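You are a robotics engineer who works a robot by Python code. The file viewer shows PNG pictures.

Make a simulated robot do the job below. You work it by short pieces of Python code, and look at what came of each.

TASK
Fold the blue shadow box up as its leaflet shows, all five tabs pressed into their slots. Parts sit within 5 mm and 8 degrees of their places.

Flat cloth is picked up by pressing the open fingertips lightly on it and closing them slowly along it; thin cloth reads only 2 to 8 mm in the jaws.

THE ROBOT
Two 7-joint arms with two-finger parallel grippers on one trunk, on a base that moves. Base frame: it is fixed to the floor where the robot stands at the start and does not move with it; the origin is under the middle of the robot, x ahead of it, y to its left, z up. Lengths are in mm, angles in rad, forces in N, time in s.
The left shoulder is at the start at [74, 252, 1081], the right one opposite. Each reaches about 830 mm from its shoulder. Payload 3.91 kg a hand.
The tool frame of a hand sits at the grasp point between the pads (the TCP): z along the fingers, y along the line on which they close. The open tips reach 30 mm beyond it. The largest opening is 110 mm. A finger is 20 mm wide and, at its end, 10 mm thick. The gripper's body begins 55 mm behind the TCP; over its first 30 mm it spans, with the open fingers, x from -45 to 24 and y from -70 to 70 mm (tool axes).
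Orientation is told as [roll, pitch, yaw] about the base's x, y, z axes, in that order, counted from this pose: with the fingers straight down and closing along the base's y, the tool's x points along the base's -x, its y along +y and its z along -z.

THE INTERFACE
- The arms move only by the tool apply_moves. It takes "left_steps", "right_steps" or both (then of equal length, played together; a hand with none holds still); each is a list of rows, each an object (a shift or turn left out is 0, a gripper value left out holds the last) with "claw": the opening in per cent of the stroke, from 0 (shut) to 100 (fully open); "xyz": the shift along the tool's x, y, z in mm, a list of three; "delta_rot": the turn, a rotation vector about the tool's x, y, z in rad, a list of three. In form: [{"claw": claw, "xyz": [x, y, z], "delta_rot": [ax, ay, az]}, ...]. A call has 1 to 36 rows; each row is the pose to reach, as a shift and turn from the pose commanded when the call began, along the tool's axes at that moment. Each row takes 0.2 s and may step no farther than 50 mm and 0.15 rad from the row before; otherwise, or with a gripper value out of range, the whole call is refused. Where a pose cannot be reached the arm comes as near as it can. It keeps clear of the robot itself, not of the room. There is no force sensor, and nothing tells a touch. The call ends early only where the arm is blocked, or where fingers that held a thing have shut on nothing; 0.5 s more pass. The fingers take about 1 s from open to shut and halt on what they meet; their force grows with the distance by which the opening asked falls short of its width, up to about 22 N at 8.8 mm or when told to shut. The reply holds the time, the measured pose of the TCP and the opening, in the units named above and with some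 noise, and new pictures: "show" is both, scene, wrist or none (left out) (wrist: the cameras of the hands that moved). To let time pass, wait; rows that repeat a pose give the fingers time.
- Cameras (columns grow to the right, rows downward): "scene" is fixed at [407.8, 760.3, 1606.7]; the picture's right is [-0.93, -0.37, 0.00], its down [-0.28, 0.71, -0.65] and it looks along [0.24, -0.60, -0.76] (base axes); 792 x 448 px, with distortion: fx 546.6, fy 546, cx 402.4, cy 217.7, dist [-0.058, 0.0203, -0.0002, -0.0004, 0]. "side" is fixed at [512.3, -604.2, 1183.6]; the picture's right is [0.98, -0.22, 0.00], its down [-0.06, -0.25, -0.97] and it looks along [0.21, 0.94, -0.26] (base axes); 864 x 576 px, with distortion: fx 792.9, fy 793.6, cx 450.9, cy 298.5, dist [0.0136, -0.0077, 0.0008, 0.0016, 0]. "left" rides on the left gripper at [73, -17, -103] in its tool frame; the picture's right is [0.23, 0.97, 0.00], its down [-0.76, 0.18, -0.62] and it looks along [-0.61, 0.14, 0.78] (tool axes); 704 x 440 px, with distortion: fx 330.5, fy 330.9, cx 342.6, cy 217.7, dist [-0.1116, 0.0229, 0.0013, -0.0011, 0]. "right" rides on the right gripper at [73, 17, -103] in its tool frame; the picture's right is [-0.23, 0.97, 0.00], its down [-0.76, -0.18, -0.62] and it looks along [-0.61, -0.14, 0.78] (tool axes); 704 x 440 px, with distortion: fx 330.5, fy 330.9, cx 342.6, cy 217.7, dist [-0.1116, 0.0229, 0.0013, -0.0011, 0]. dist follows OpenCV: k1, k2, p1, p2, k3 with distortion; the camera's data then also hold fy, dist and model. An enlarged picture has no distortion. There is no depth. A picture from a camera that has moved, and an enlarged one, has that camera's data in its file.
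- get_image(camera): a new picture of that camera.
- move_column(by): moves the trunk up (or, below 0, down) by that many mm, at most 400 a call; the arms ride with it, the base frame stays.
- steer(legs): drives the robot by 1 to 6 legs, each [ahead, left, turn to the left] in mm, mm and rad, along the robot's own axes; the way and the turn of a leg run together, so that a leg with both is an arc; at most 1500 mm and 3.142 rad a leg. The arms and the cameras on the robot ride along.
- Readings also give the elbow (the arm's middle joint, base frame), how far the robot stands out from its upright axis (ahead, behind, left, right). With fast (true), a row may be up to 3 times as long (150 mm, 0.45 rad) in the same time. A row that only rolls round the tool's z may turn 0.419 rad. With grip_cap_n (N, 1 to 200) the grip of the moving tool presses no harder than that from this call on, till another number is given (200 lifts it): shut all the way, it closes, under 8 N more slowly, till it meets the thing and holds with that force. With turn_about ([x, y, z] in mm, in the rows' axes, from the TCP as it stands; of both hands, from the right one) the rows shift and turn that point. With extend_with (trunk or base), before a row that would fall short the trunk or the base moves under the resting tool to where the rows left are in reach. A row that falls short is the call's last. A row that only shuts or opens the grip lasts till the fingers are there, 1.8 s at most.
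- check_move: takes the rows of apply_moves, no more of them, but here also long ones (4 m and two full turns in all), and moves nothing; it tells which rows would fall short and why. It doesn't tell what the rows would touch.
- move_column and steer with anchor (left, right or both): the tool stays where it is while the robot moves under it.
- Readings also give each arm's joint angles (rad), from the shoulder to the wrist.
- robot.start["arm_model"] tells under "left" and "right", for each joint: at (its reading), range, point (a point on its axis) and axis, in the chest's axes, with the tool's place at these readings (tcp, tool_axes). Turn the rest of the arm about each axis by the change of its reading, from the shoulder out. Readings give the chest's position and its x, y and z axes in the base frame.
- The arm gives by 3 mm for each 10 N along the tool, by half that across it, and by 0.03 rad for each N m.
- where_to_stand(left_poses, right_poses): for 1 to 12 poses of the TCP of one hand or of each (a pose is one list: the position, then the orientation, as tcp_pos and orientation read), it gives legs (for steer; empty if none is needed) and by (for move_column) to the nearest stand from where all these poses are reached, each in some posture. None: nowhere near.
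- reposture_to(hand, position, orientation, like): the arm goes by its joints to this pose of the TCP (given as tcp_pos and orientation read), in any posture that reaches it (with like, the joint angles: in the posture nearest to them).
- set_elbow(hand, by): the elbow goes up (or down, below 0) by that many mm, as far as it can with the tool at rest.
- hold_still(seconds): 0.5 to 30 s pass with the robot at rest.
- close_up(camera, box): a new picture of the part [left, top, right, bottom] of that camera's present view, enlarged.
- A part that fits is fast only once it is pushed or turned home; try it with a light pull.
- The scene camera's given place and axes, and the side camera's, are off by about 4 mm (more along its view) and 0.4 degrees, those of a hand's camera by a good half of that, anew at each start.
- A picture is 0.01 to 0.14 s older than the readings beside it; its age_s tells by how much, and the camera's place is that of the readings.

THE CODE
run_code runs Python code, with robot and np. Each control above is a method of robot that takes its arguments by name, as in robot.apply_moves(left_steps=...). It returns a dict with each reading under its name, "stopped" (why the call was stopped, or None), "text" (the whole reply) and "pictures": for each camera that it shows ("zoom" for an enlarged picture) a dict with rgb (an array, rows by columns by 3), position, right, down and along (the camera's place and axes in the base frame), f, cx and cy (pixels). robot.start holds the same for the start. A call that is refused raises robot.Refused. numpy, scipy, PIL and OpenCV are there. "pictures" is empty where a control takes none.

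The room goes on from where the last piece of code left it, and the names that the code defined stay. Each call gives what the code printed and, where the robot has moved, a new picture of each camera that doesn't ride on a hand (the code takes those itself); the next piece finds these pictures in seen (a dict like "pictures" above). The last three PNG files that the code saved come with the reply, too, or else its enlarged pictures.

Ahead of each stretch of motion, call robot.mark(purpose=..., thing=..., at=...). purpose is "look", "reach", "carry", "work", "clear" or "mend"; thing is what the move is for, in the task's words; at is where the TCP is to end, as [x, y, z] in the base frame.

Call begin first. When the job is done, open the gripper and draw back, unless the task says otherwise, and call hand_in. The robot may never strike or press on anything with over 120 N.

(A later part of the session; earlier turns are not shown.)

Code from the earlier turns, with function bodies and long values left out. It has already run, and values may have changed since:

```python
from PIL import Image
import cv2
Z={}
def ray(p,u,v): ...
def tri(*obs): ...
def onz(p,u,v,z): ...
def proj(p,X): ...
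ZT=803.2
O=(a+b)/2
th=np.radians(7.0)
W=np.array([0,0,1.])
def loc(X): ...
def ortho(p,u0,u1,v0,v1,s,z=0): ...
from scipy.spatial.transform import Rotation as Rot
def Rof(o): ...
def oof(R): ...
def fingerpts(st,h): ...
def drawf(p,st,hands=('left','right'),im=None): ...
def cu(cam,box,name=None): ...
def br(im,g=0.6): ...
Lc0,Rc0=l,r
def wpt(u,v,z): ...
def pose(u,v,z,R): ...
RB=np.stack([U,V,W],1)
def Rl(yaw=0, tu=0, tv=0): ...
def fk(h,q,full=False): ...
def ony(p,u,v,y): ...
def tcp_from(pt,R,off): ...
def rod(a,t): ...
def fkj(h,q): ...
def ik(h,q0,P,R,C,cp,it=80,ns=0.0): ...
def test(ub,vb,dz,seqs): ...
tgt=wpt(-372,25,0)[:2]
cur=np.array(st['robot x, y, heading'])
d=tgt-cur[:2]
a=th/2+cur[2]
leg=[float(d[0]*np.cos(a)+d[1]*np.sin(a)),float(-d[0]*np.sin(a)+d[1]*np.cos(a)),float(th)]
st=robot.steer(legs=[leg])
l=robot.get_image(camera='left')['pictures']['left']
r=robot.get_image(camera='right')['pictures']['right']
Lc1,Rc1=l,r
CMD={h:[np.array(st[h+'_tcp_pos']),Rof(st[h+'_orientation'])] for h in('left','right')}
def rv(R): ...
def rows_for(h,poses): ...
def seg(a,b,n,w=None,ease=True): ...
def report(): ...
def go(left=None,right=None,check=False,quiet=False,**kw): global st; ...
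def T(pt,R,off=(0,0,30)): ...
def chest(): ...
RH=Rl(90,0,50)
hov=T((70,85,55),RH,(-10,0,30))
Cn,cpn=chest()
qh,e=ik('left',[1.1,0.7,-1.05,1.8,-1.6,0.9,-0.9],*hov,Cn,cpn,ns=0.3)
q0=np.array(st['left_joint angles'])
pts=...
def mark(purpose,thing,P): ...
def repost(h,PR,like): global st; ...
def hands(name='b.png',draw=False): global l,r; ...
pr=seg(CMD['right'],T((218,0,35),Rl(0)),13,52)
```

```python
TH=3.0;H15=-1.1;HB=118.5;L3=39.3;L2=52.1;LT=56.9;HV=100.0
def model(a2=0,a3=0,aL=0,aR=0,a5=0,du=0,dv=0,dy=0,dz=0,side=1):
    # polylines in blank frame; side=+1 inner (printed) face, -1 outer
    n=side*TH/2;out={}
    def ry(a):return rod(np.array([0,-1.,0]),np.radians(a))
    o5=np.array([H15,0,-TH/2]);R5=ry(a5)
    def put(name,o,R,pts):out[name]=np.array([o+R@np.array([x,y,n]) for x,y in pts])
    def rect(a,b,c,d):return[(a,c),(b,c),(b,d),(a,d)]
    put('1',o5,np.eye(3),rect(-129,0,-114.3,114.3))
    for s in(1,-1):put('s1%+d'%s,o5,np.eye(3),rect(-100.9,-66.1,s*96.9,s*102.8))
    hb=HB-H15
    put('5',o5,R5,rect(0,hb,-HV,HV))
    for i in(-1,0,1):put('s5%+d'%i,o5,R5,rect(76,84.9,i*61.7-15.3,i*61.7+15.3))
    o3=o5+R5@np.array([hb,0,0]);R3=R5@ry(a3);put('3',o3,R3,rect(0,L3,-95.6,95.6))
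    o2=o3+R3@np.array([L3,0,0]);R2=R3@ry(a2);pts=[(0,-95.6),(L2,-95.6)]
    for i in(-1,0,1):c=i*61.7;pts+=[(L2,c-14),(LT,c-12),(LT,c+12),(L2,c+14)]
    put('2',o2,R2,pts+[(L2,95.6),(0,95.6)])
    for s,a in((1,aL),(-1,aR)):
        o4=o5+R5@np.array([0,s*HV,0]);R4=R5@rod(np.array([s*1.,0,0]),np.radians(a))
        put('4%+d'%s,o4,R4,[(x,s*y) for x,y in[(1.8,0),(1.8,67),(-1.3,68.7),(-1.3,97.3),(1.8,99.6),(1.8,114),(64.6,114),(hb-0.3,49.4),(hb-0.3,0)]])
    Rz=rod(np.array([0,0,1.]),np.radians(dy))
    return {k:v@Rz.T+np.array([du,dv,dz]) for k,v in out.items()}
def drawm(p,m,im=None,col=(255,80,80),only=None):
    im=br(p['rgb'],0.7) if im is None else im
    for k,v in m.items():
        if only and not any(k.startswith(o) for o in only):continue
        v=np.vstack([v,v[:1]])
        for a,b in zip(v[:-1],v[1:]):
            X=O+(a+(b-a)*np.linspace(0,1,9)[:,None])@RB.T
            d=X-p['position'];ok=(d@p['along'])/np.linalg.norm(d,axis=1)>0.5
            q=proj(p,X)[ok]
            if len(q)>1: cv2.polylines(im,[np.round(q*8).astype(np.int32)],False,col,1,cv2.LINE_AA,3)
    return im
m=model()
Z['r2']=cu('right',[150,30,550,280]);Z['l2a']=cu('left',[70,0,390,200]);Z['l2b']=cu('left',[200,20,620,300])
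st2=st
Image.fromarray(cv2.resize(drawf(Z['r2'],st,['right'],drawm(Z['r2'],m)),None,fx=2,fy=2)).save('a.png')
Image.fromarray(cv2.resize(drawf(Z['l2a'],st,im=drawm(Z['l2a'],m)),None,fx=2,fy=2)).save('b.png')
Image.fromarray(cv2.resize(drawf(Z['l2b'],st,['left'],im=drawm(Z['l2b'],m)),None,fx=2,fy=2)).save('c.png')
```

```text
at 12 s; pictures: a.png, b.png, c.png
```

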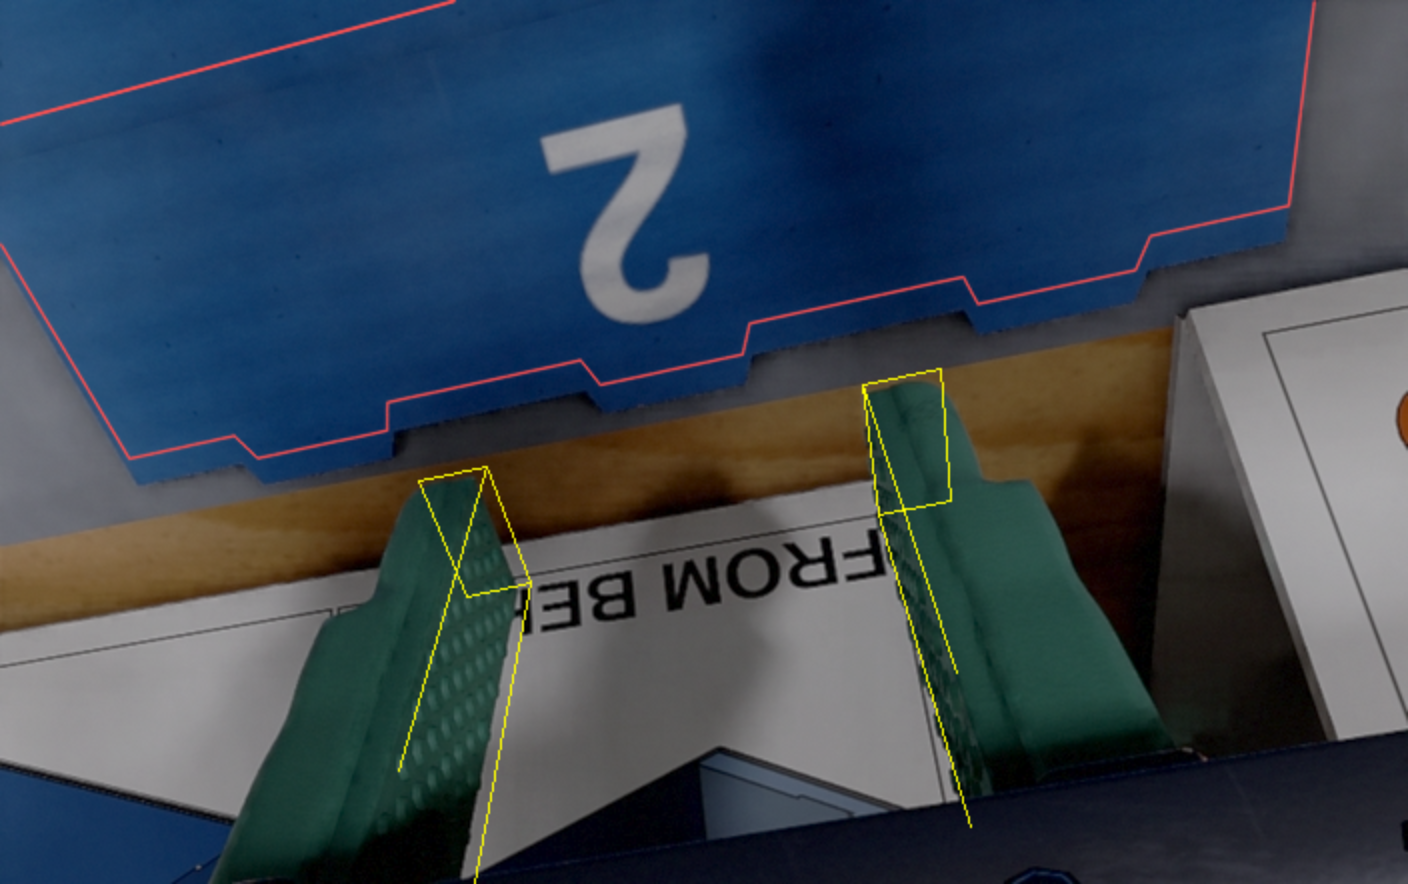

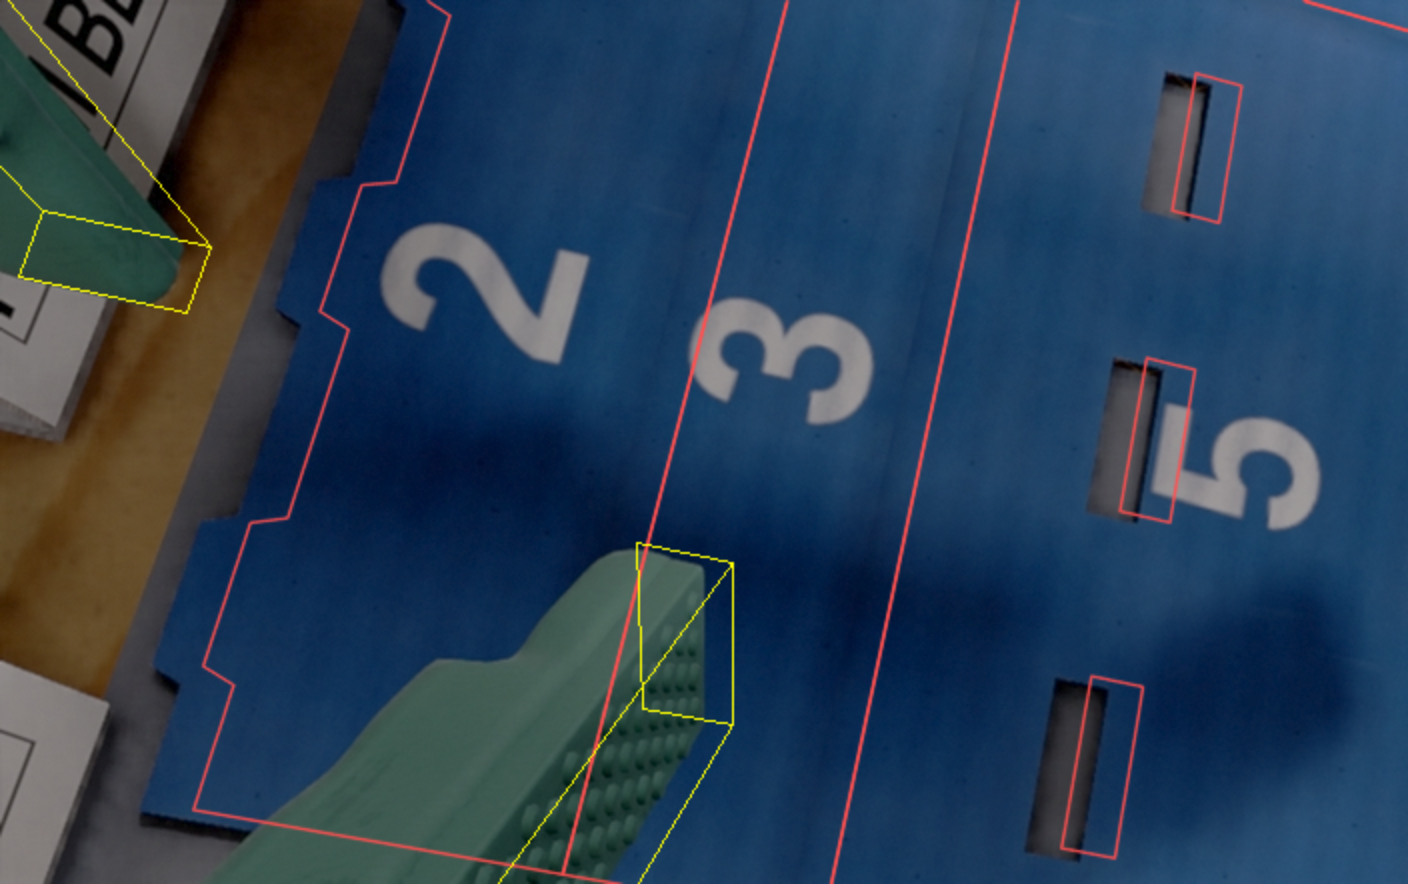

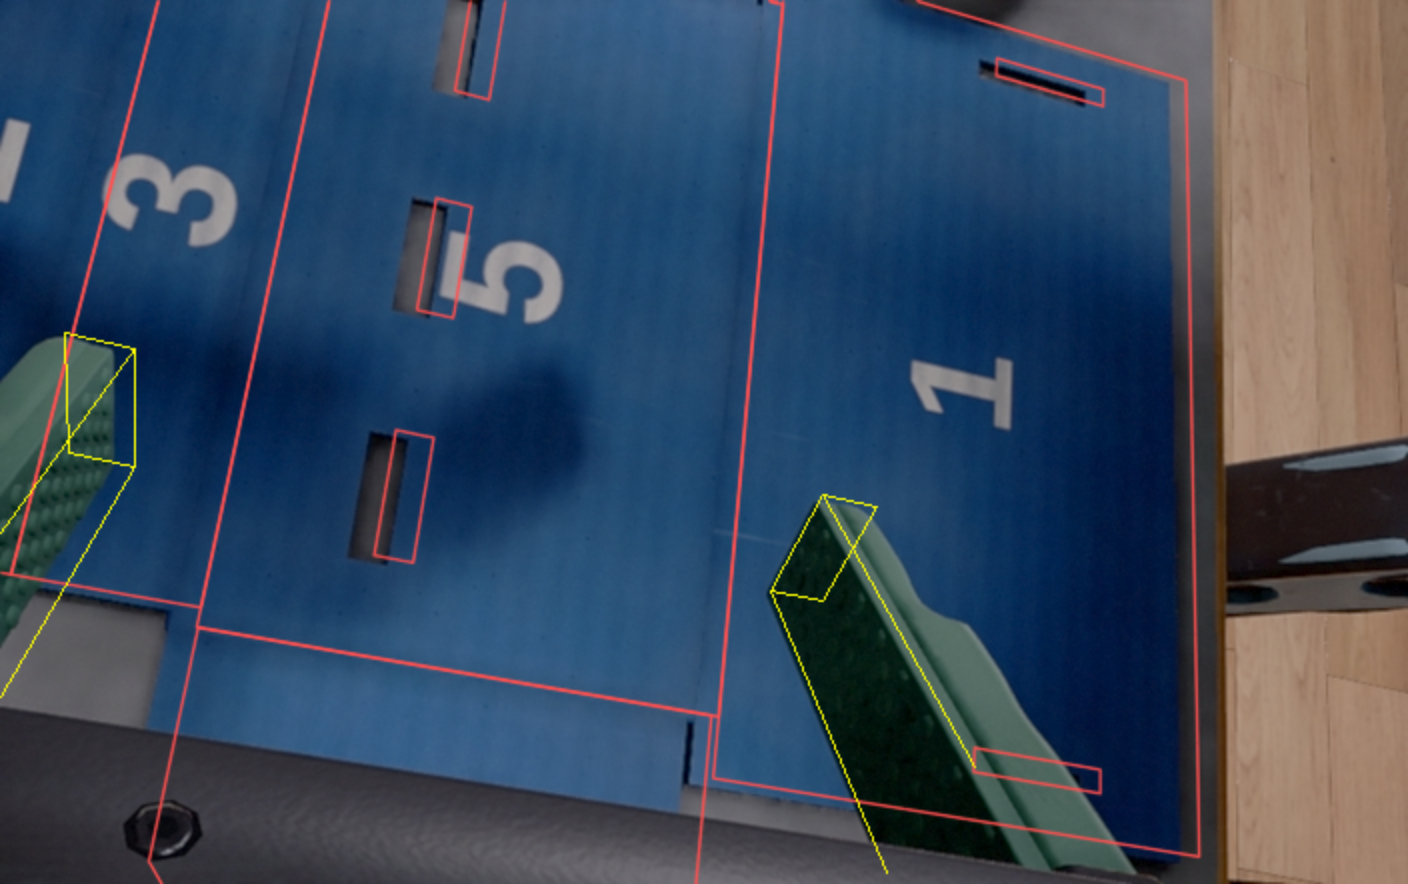

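```python
Z['d4']=cu('side',[510,290,654,386]);Z['d5']=cu('side',[375,265,519,361]);Z['s6']=cu('scene',[180,190,312,265]);Z['s7']=cu('scene',[250,260,382,335])
Image.fromarray(br(drawf(Z['d4'],st))).save('a.png')
Image.fromarray(br(drawf(Z['d5'],st))).save('b.png')
Image.fromarray(br(np.vstack([drawf(Z['s6'],st),drawf(Z['s7'],st)]))).save('c.png')
```

```text
at 12 s; pictures: a.png, b.png, c.png
```

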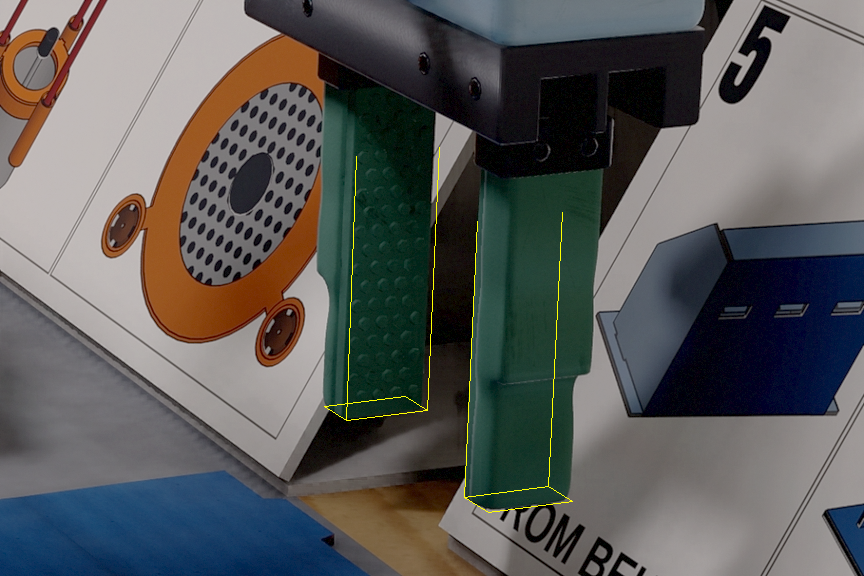

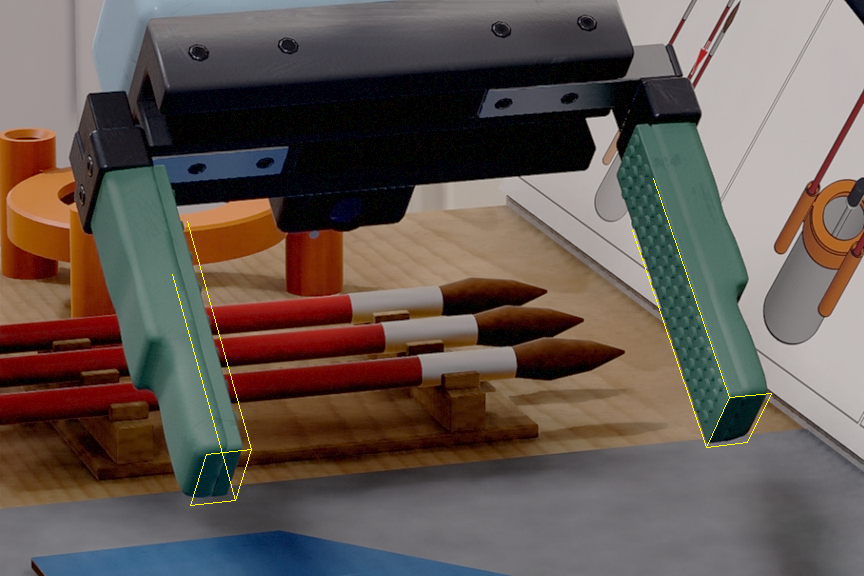

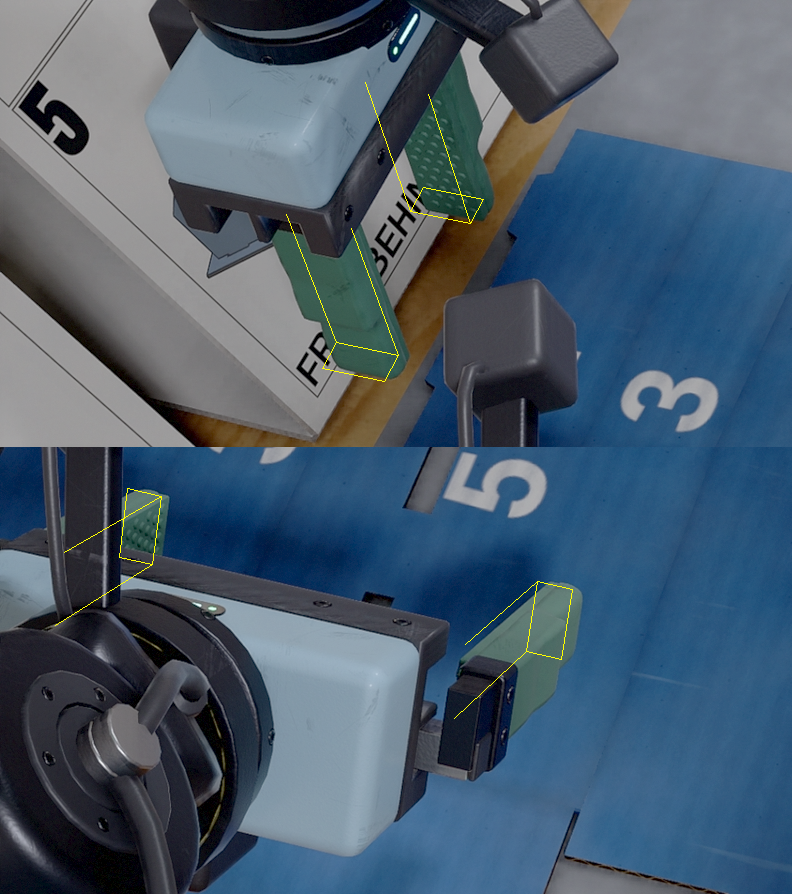

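```python
from scipy.optimize import least_squares
m=model();P2=m['2']
obs=[]
def add(cam,p,X,uv,s=1.0,k=1,hand=None):obs.append((cam,p,np.array(X,float),(np.array(uv,float)+0.5)/k-0.5,s,'b'))
for i,uv in zip(range(1,15),[(137,485),(243,464),(267,485),(393,457),(394,431),(586,392),(604,412),(745,384),(751,354),(964,310),(980,333),(1135,301),(1150,270),(1286,241)]):add('right',Z['r2'],P2[i],uv,1.2,2)
for i,uv in((7,(317,180)),(8,(275,308)),(11,(203,520)),(12,(154,668)),(14,(141,813))):add('left',Z['l2a'],P2[i],uv,1.2,2)
for k,uvs in(('s5-1',[(1211,83),(1166,72),(1142,209),(1189,221)]),('s5+0',[(1163,370),(1114,358),(1087,512),(1138,523)]),('s5+1',[(1108,689),(1056,679),(1025,852),(1080,861)])):
    for X,uv in zip(m[k],uvs):add('left',Z['l2a'],X,uv,1.2,2)
for X,uv in(((-130.1,-114.3,0),(1169,83)),((118.5,95.6,0),(166,612)),((0.7,100,0),(688,720)),((-67.2,-102.8,0),(980,60))):add('left',Z['l2b'],X,uv,1.2,2)
ref={'p2 R corner':P2[1],'p2 L corner':P2[14],'p3/5 R':m['3'][0],'p3/5 L':m['3'][3],'slotR a':m['s5-1'][1],'slotR b':m['s5-1'][0],'slotM a':m['s5+0'][1],'4L tip':m['4+1'][5],'4L tip2':m['4+1'][6],'4L root':m['4+1'][0],'1L back':m['1'][2],'4R top':m['4-1'][7]}
for k,(a,b) in pts.items() if isinstance(pts,dict) else {'p2 R corner':((Z['s1'],272,87),(Z['d1'],784,399)),'p2 L corner':((Z['s2'],45,220),(Z['d1'],405,124)),'p3/5 R':((Z['s1'],503,133),(Z['d1'],419,455)),'p3/5 L':((Z['s2'],299,279),(Z['d1'],88,163)),'slotR a':((Z['s1'],575,191),(Z['d1'],235,441)),'slotR b':((Z['s1'],599,194),(Z['d1'],196,446)),'slotM a':((Z['s1'],517,324),(Z['d1'],127,337)),'4L tip':((Z['s3'],359,412),(Z['d2'],433,64)),'4L tip2':((Z['s3'],161,363),(Z['d2'],633,41)),'4L root':((Z['s3'],481,85),(Z['d2'],536,194)),'1L back':((Z['s3'],473,124),(Z['d2'],514,177)),'4R top':((Z['s1'],553,29),(Z['d3'],794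,270))}.items():
    add('scene',a[0],ref[k],a[1:],1.5);add('side',b[0],ref[k],b[1:],2)
add('scene',Z['s4'],m['1'][0],(784,361),1.5);add('scene',Z['s5'],m['1'][3],(530,376),1.5);add('side',Z['d2'],m['1'][3],(50,232),2)
add('right',Rc1,P2[1],(272,581-440),1.5);add('right',Rc1,P2[14],(375,559-440),1.5);add('left',Lc1,P2[14],(133,153),1.5);add('left',Lc0,m['1'][3],(312,196),1.5);add('right',Rc0,m['1'][3],(598,73),1.5)
def addf(cam,p,h,i,off,s=3):
    X=fingerpts(st2,h)[i][:4].mean(0);obs.append((cam,p,X,proj(p,X)+off,s,'w'))
addf('side',Z['d4'],'right',0,(-2,0));addf('side',Z['d4'],'right',1,(1,-1));addf('side',Z['d5'],'left',0,(-6,-3));addf('side',Z['d5'],'left',1,(-3,-1))
for i in(0,1):addf('scene',Z['s6'],'right',i,(8,0),2);addf('scene',Z['s7'],'left',i,(8.5,0),2)
addf('right',Z['r2'],'right',0,(0,2),3);addf('right',Z['r2'],'right',1,(-1,3),3);addf('left',Z['l2a'],'left',1,(-10,0),3);addf('left',Z['l2b'],'left',0,(-3,1),3)
names=['scene','side','left','right']
def corr(p,c):
    A=np.stack([p['right'],p['down'],p['along']],1);B=A@Rot.from_rotvec(c[3:]).as_matrix()
    return dict(p,position=p['position']+A@c[:3],right=B[:,0],down=B[:,1],along=B[:,2])
def res(x):
    out=[]
    for cam,p,X,uv,s,k in obs:
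        i=names.index(cam)
        Xw=O+RB@(rod(W,x[27])@X*(1+x[28])+x[24:27]) if k=='b' else X
        out+=list((proj(corr(p,x[6*i:6*i+6]),Xw)-uv)/s)
    for i,(a,b) in enumerate(((3,.005),(3,.005),(1.6,.003),(1.6,.003))):out+=list(x[6*i:6*i+3]/a)+list(x[6*i+3:6*i+6]/b)
    return np.array(out)
sol=least_squares(res,np.zeros(29),x_scale=np.r_[np.tile([1,1,1,.001,.001,.001],4),1,1,1,.001,.001]);x=sol.x
cov=np.linalg.inv(sol.jac.T@sol.jac)
print(x[:24].reshape(4,6)*[1,1,1,57.3,57.3,57.3],x[24:27],np.degrees(x[27]),x[28],np.sqrt(np.diag(cov))[24:27],np.sqrt(np.mean(sol.fun**2)))
CAL={n:x[6*i:6*i+6] for i,n in enumerate(names)}
pr_=corr(Z['r2'],CAL['right'])
for uv in[(0,632),(380,568),(520,543),(870,481)]:print('leaflet foot',loc(onz(pr_,uv[0]/2,uv[1]/2,ZT+x[26]+1)))
for uv in[(0,545),(1160,328)]:print('mat edge',loc(onz(pr_,uv[0]/2,uv[1]/2,ZT+x[26]-3)))
```

```text
[[-0.54  1.15 -1.63  0.07 -0.11  0.08]
 [-0.15  1.8   3.89  0.05  0.04 -0.15]
 [ 1.76 -0.52  1.09  0.11  0.17  0.02]
 [ 0.21 -1.32  0.03  0.08 -0.07  0.02]] [ 2.88  0.23 -0.32] -0.08845023565188528 0.0037721508374031457 [0.3  0.34 0.32] 0.5286723021174489
leaflet foot [ 236.37 -138.49    0.68]
leaflet foot [238.63 -60.57   0.68]
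leaflet foot [239.13 -33.56   0.68]
leaflet foot [240.39  29.94   0.68]
mat edge [ 220.54 -129.99   -3.32]
mat edge [225.12  79.15  -3.32]
at 12 s; pictures: none, as the robot has not moved
```

```python
O=O+RB@x[24:27];th=th+x[27];SC=1+x[28];ZT=O[2]
U=np.array([np.cos(th),np.sin(th),0]);V=np.array([-np.sin(th),np.cos(th),0]);RB=np.stack([U,V,W],1)
_model=model
def model(**k): return {n:v*SC for n,v in _model(**k).items()}
def cu(cam,box,name=None):
    p=corr(robot.close_up(camera=cam,box=[float(b) for b in box])['pictures']['zoom'],CAL[cam])
    if name: Image.fromarray(br(p['rgb'],0.7)).save(name)
    return p
def gi(cam): return corr(robot.get_image(camera=cam)['pictures'][cam],CAL[cam])
def hands(name='b.png'):
    global l,r
    l=gi('left');r=gi('right');Image.fromarray(br(np.vstack([l['rgb'],r['rgb']]),0.75)).save(name)
RH=Rl(90,0,50)
a=T((71,76,4),RH,(-10,0,30));b=T((71,76,-4.5),RH,(-10,0,30))
pl=seg(CMD['left'],a,4)+seg(a,b,3,ease=False)
pr=seg(CMD['right'],T((223,-1.5,3),Rl(0)),7)
mark('reach','blue shadow box, panels 3 and 2',b[0])
go(left=pl,right=pr)
hands();p=cu('side',[510,330,654,426]);Image.fromarray(drawf(p,st,im=drawm(p,model()))).save('a.png')
```

```text
left tcp [71.67 90.98 26.92] tip [71.68 67.79  7.89] meas-cmd [ 0.67 -1.57  4.47] rot(deg) [-0.65 -0.07 -0.05] w 109.7 q [ 1.1   0.68 -1.15  1.74 -1.56  0.85 -0.91]
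right tcp [223.23   0.89  35.22] tip [223.2    0.77   5.22] meas-cmd [0.23 2.39 2.22] rot(deg) [-0.23  0.06  0.31] w 51.9 q [ 1.74  0.04 -1.76  0.87 -1.61  1.29 -2.29]
t 13.5 stopped None
at 13 s; pictures: scene, side, b.png, a.png
```

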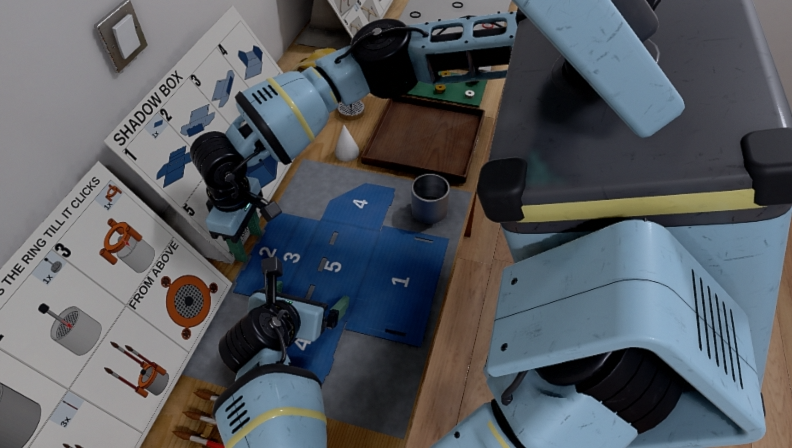

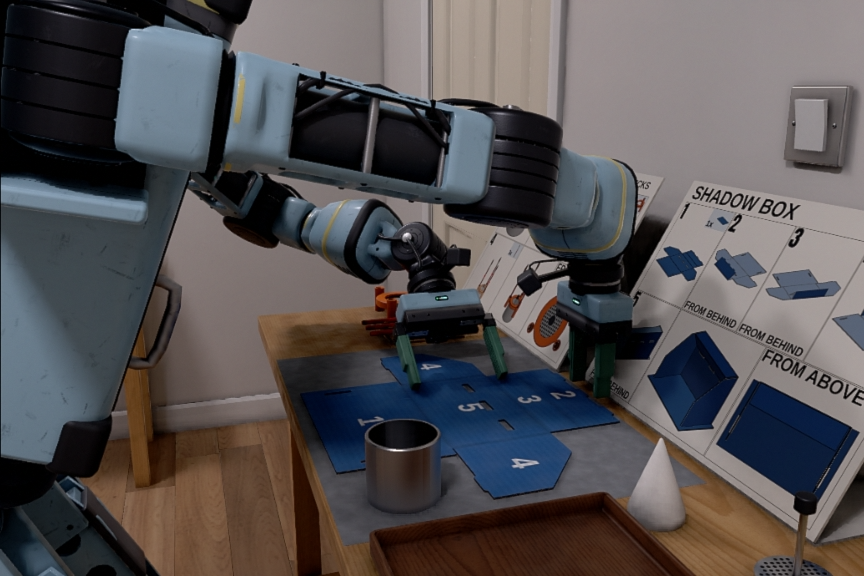

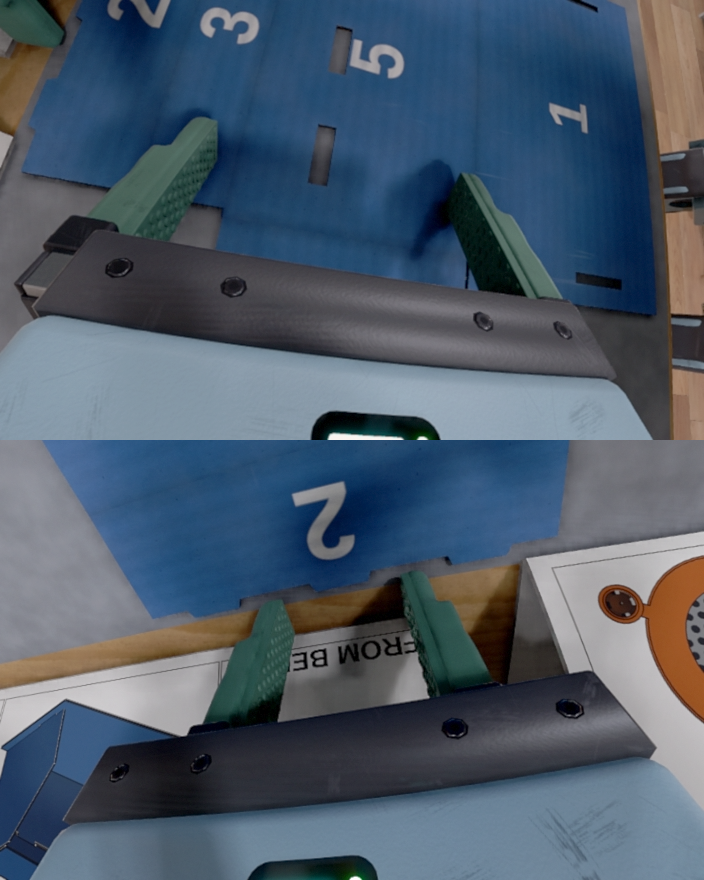

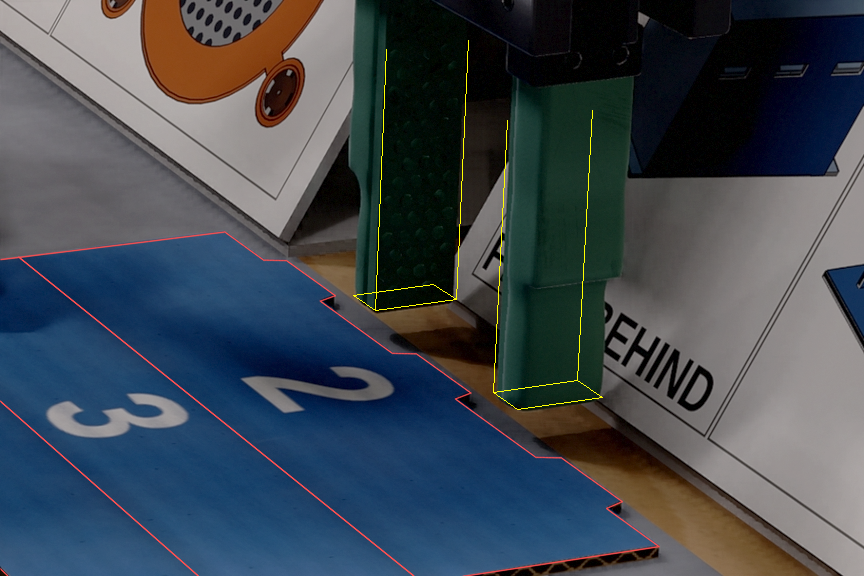

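```python
RP=Rl(-0.3,0,-0.2)
def rp(u,z,v=-2.3,R=None,w=None,off=(10,0,30)): return (*T((u,v,z),RP if R is None else R,off),w)
pr=[rp(213,-2),rp(213,-5.6),rp(211,-5.8),rp(209,-5.8),rp(207.5,-5.8)]
mark('work','blue shadow box, fold panel 2',pr[-1][0])
go(right=pr)
def sidev(box,name='a.png',f=True,**k):
    p=cu('side',box);im=drawm(p,model(**k)) if k else br(p['rgb'],0.65)
    Image.fromarray(drawf(p,st,im=im) if f else im).save(name);return p
p=sidev([510,330,654,426],a2=0)
p=cu('right',[220,90,460,240],'b.png')
```

```text
left tcp [71.98 91.05 26.82] tip [71.99 67.85  7.79] meas-cmd [ 0.98 -1.51  4.37] rot(deg) [-0.65 -0.07 -0.05] w 109.7 q [ 1.1   0.68 -1.15  1.74 -1.56  0.85 -0.91]
right tcp [220.22   0.15  27.52] tip [220.37   0.3   -2.48] meas-cmd [2.72 2.61 3.32] rot(deg) [ 0.09 -0.29  0.21] w 51.9 q [ 1.73  0.04 -1.76  0.88 -1.61  1.28 -2.27]
t 14.6 stopped None
at 15 s; pictures: scene, side, a.png, b.png
```

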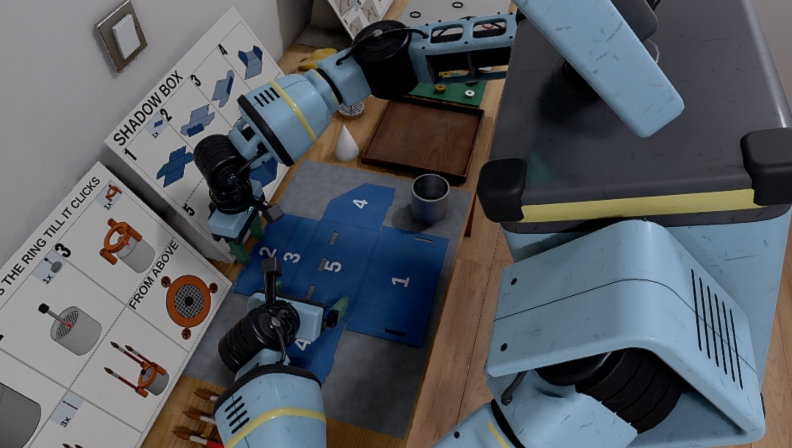

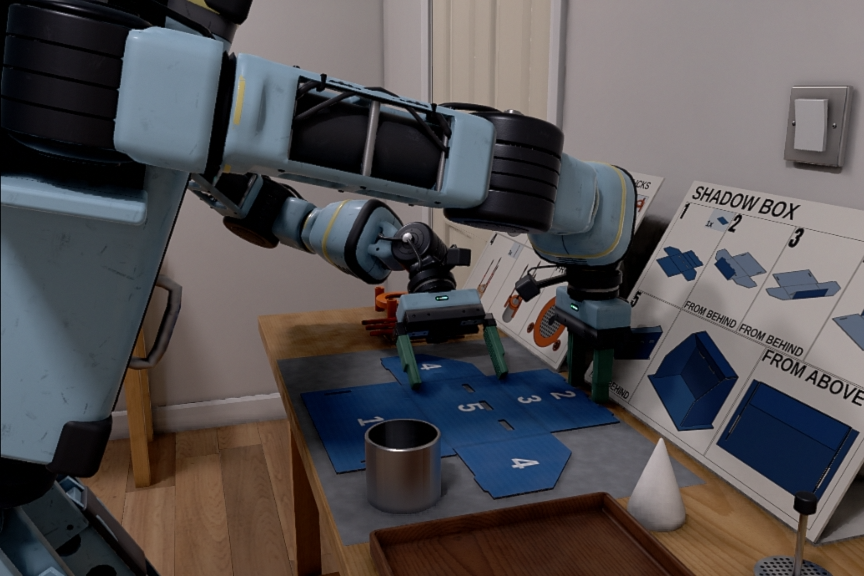

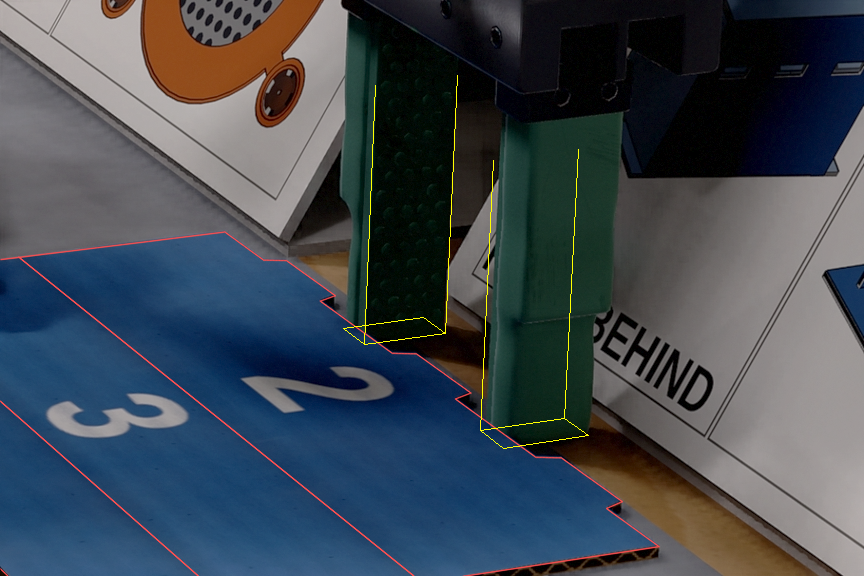

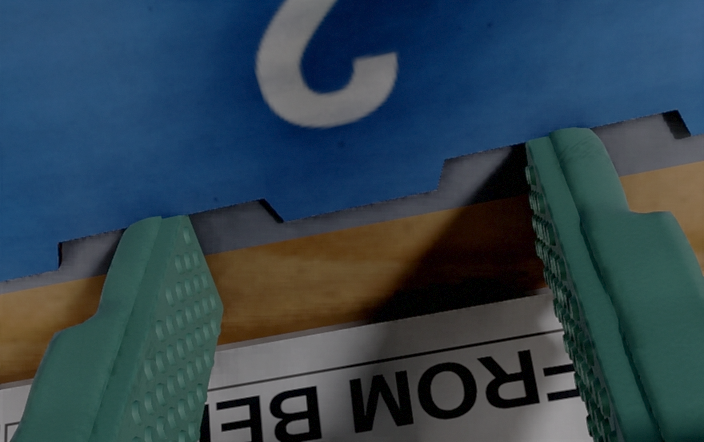

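```python
A0=np.array([(HB+L3)*SC,-1.5]);B0=np.array([HB*SC,-1.5])
def e2(a): a=np.radians(a);return np.array([np.cos(a),np.sin(a)])
def arc(c,r_,a,bias=(0.2,2.2)): p=c+r_*e2(a)-np.array(bias);return rp(p[0],p[1])
pr=[arc(A0,49.3-0.5*a/50,a-1) for a in(3,7,12,18,25,32,39,45,50)]
mark('work','blue shadow box, fold panel 2',pr[-1][0])
go(right=pr)
p=sidev([490,330,634,426],a2=50)
hands()
```

```text
left tcp [71.77 90.97 26.82] tip [71.78 67.77  7.79] meas-cmd [ 0.77 -1.58  4.37] rot(deg) [-0.65 -0.07 -0.05] w 109.7 q [ 1.1   0.68 -1.15  1.74 -1.56  0.85 -0.91]
right tcp [200.97  -1.65  64.52] tip [201.06  -1.5   34.52] meas-cmd [0.76 0.81 1.39] rot(deg) [ 0.09 -0.17  0.15] w 51.9 q [ 1.8   0.13 -1.75  1.1  -1.61  1.33 -2.15]
t 16.8 stopped None
at 17 s; pictures: scene, side, a.png, b.png
```

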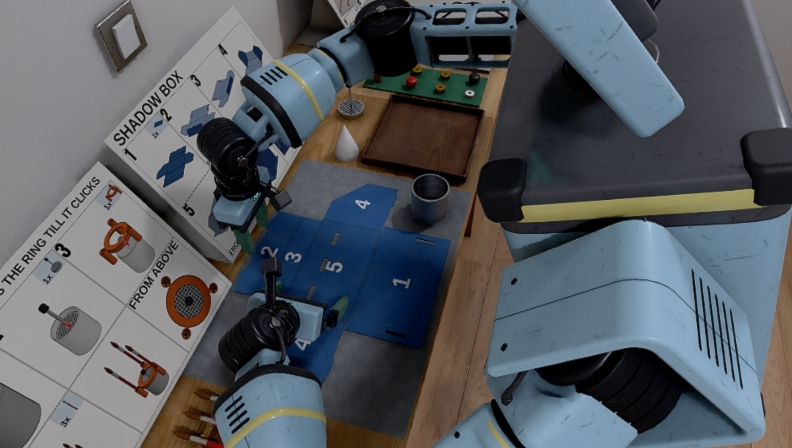

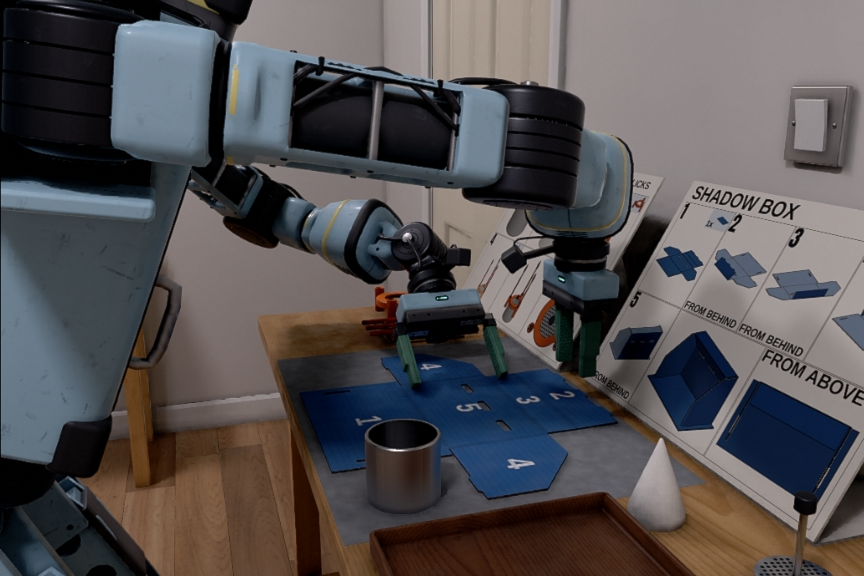

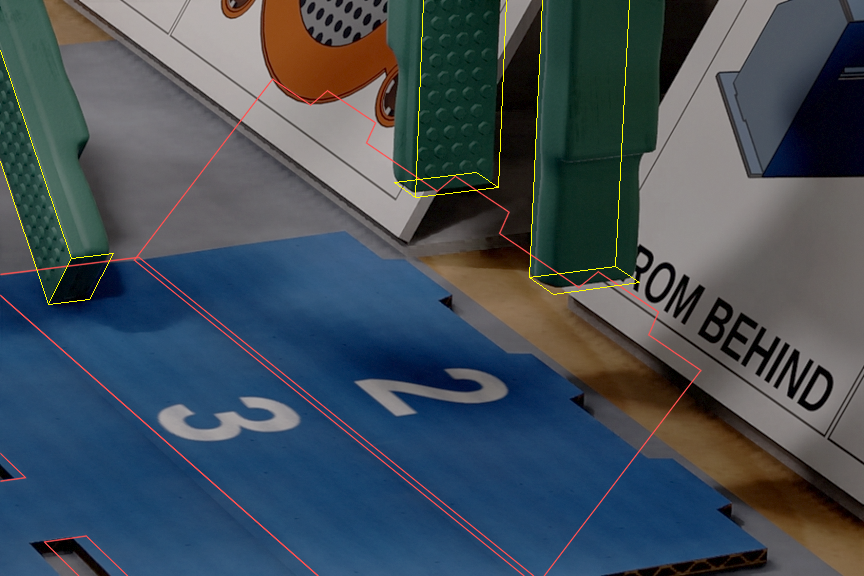

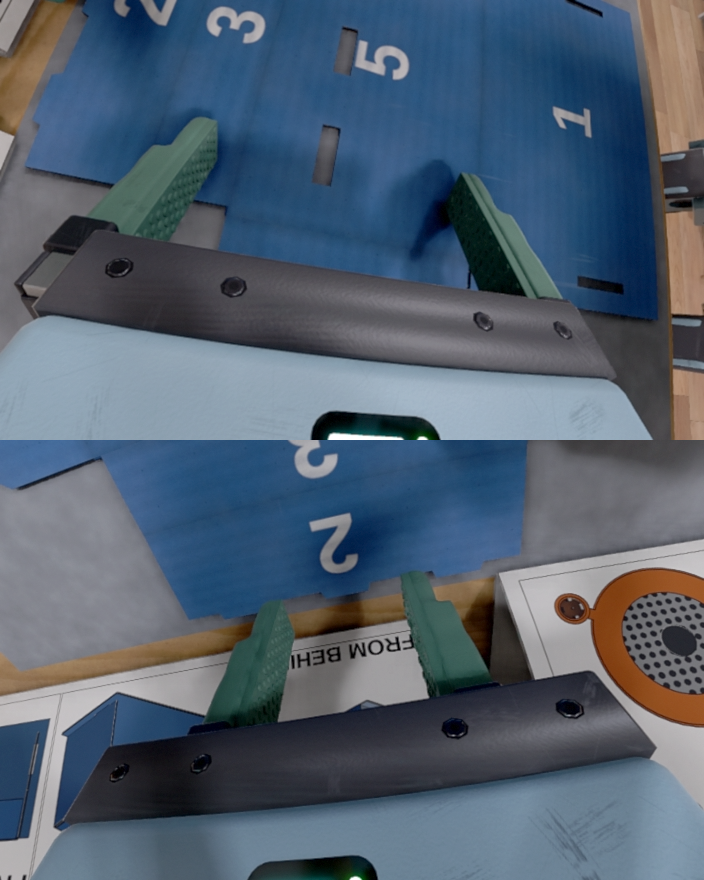

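```python
from scipy.ndimage import map_coordinates,gaussian_filter
def blueness(im):
    im=gaussian_filter(im.astype(float),(0.8,0.8,0));return (im[...,2]-im[...,0])/(im[...,2]+im[...,0]+25),(im[...,1]>im[...,2]*1.05)&(im[...,1]>im[...,0]*1.25)
def edgepts(m,only=None,n=None):
    Xs=[];Ds=[]
    m0=model()
    for k,v in m.items():
        if only and not any(k.startswith(o) for o in only):continue
        for i in range(len(v)):
            a,b=v[i],v[(i+1)%len(v)];ln=np.linalg.norm(m0[k][i]-m0[k][(i+1)%len(v)])
            if ln<6:continue
            nn=max(1,int(ln/6))
            for s in(np.arange(nn)+.5)/nn:Xs.append(a+(b-a)*s);Ds.append((b-a)/ln)
    return O+np.array(Xs)@RB.T,np.array(Ds)@RB.T
def fit(pics,par,free,only=None,rng=(5,2.5,1.2)):
    par=dict(par);B=[blueness(p['rgb']) for p in pics]
    for R_ in rng:
        X,D=edgepts(model(**par),only);ms=[]
        for p,(b,g) in zip(pics,B):
            d=X-p['position'];dep=d@p['along'];q=proj(p,X);t=proj(p,X+D)-q;t/=np.linalg.norm(t,axis=1)[:,None];nr=t[:,::-1]*[1,-1]
            H_,W_=b.shape;idx=[];tq=[]
            for i in range(len(X)):
                if dep[i]/np.linalg.norm(d[i])<0.55 or not(5<q[i,0]<W_-5 and 5<q[i,1]<H_-5):continue
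                rr=max(3,R_*p['f']/dep[i]);s=np.arange(-rr-3,rr+3,0.25);c=q[i]+s[:,None]*nr[i]
                if map_coordinates(g.astype(float),c.T[::-1],order=0,mode='nearest').any():continue
                v=map_coordinates(b,c.T[::-1],order=1,mode='nearest');gr=np.abs(v[16:]-v[:-16]);j=gr.argmax()
                if gr[j]>0.17 and 0<j<len(gr)-1 and max(v[j],v[j+16])>0.3:idx.append(i);tq.append(c[j+8])
            if idx:ms.append((p,np.array(idx),np.array(tq),nr[idx],dep[idx]/p['f']))
        def f(x):
            X,_=edgepts(model(**{**par,**dict(zip(free,x))}),only)
            return np.concatenate([((proj(p,X[i])-tq)*nr).sum(1)*s for p,i,tq,nr,s in ms])
        s=least_squares(f,[par.get(k,0)+1e-3 for k in free],loss='cauchy',f_scale=0.4,diff_step=None);par.update(zip(free,map(float,s.x)))
    print({k:round(par[k],2) for k in free},'n',[len(a[1]) for a in ms],'med',np.median(np.abs(s.fun)).round(2))
    return par
pics=[cu('side',[470,345,635,455]),cu('side',[290,345,470,465]),cu('side',[420,400,585,510]),cu('scene',[225,175,455,305]),cu('right',[150,30,550,280]),cu('left',[0,0,400,250])]
PAR=fit(pics,{},['du','dv','dy','a2','aL','aR','dz'])
Image.fromarray(drawm(pics[0],model(**PAR))).save('a.png');Image.fromarray(br(pics[0]['rgb'],0.6)).save('b.png')
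```

```text
{'du': -2.55, 'dv': 1.21, 'dy': -0.86, 'a2': 1.25, 'aL': 0.08, 'aR': -0.01, 'dz': 0.2} n [98, 121, 70, 182, 38, 51] med 0.16
at 17 s; pictures: a.png, b.png
```

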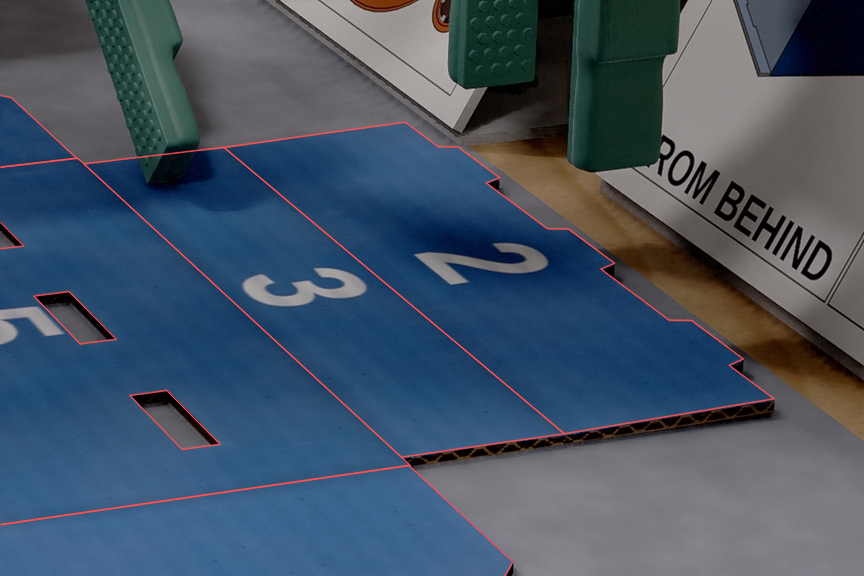

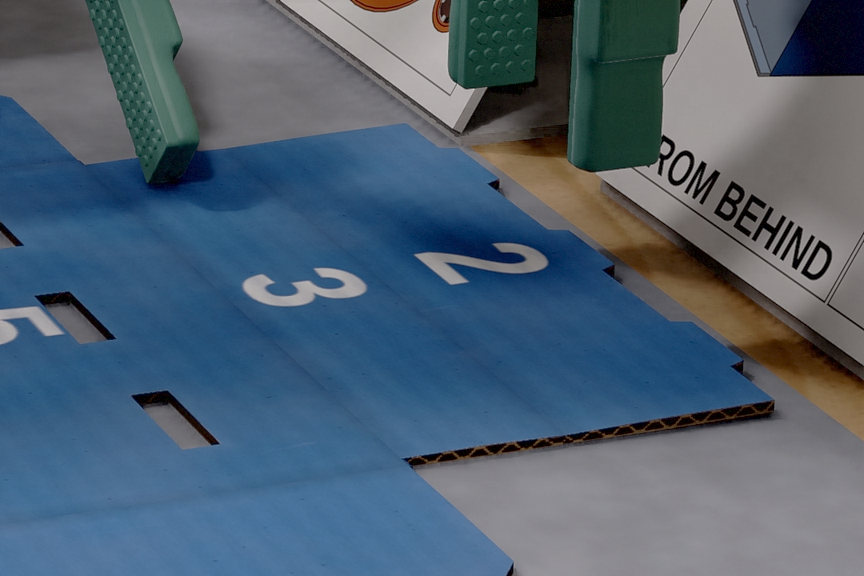

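```python
def rebase():
    global O,U,V,RB,th,PAR
    O=O+RB@np.array([PAR.get('du',0),PAR.get('dv',0),0])*SC;th+=np.radians(PAR.get('dy',0))
    U=np.array([np.cos(th),np.sin(th),0]);V=np.array([-np.sin(th),np.cos(th),0]);RB=np.stack([U,V,W],1)
    PAR.update(du=0,dv=0,dy=0)
rebase()
RH=Rl(90,0,50);RP=Rl(-0.2,0.3,0)
def lp(u,v,z,w=None): return (*T((u,v,z),RH,(-10,0,30)),w)
pl=[lp(73,76,2),lp(80,69,5),lp(88,63,4),lp(89,62,0),lp(89,62,-4),lp(89,62,-7.5)]
pr=[rp(201,27),rp(210,17),rp(213,8),rp(213,2),rp(213,-2),rp(213,-6),rp(212,-6.8),rp(210,-6.8),rp(207.8,-6.8)]
mark('mend','blue shadow box, edge of panel 2',pr[-1][0])
go(left=pl,right=pr);print(st['chest position'],st['chest axes'])
pr=[arc(A0,49.3,a-1) for a in(1,4,8,12,16)]
mark('work','blue shadow box, fold panel 2',pr[-1][0])
go(right=pr)
def look(free,name='a.png',**k):
    global PAR,pics
    PAR.update(k)
    pics=[cu('side',[470,335,635,445]),cu('side',[290,345,470,465]),cu('side',[420,400,585,510]),cu('scene',[225,175,455,305]),cu('right',[100,0,600,312]),cu('left',[0,0,400,250])]
    PAR=fit(pics,PAR,free)
    Image.fromarray(drawf(pics[0],st,im=drawm(pics[0],model(**PAR)))).save(name)
look(['du','dv','dy','a2','a3'],a2=12)
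Image.fromarray(br(pics[0]['rgb'],0.6)).save('b.png')
```

```text
left tcp [89.95 77.4  26.42] tip [89.92 54.1   7.51] meas-cmd [ 0.95 -1.16  6.97] rot(deg) [-0.94  0.   -0.08] w 109.7 q [ 1.13  0.61 -1.15  1.66 -1.54  0.88 -0.94]
right tcp [220.39  -2.1   26.72] tip [220.51  -2.13  -3.28] meas-cmd [2.44 0.23 3.57] rot(deg) [-0.06 -0.53  0.22] w 51.8 q [ 1.73  0.06 -1.76  0.91 -1.62  1.28 -2.24]
t 19.0 stopped None
[337.9, 259.9, 1192.1] [[0.9227, 0.1174, -0.3673], [-0.1262, 0.992, 0.0], [0.3643, 0.0463, 0.9301]]
left tcp [89.82 78.11 27.02] tip [89.82 54.86  8.06] meas-cmd [ 0.82 -0.44  7.57] rot(deg) [-0.82 -0.04 -0.04] w 109.7 q [ 1.13  0.61 -1.15  1.66 -1.54  0.88 -0.94]
right tcp [215.85  -0.41  40.22] tip [215.7   -0.32  10.22] meas-cmd [-0.13  1.92  1.21] rot(deg) [ 0.17 -0.01  0.22] w 52.2 q [ 1.76  0.08 -1.75  0.96 -1.61  1.3  -2.21]
t 20.4 stopped None
{'du': -1.29, 'dv': 0.31, 'dy': -0.41, 'a2': 1.6, 'a3': -0.38} n [87, 123, 73, 162, 38, 57] med 0.14
at 20 s; pictures: scene, side, a.png, b.png
```

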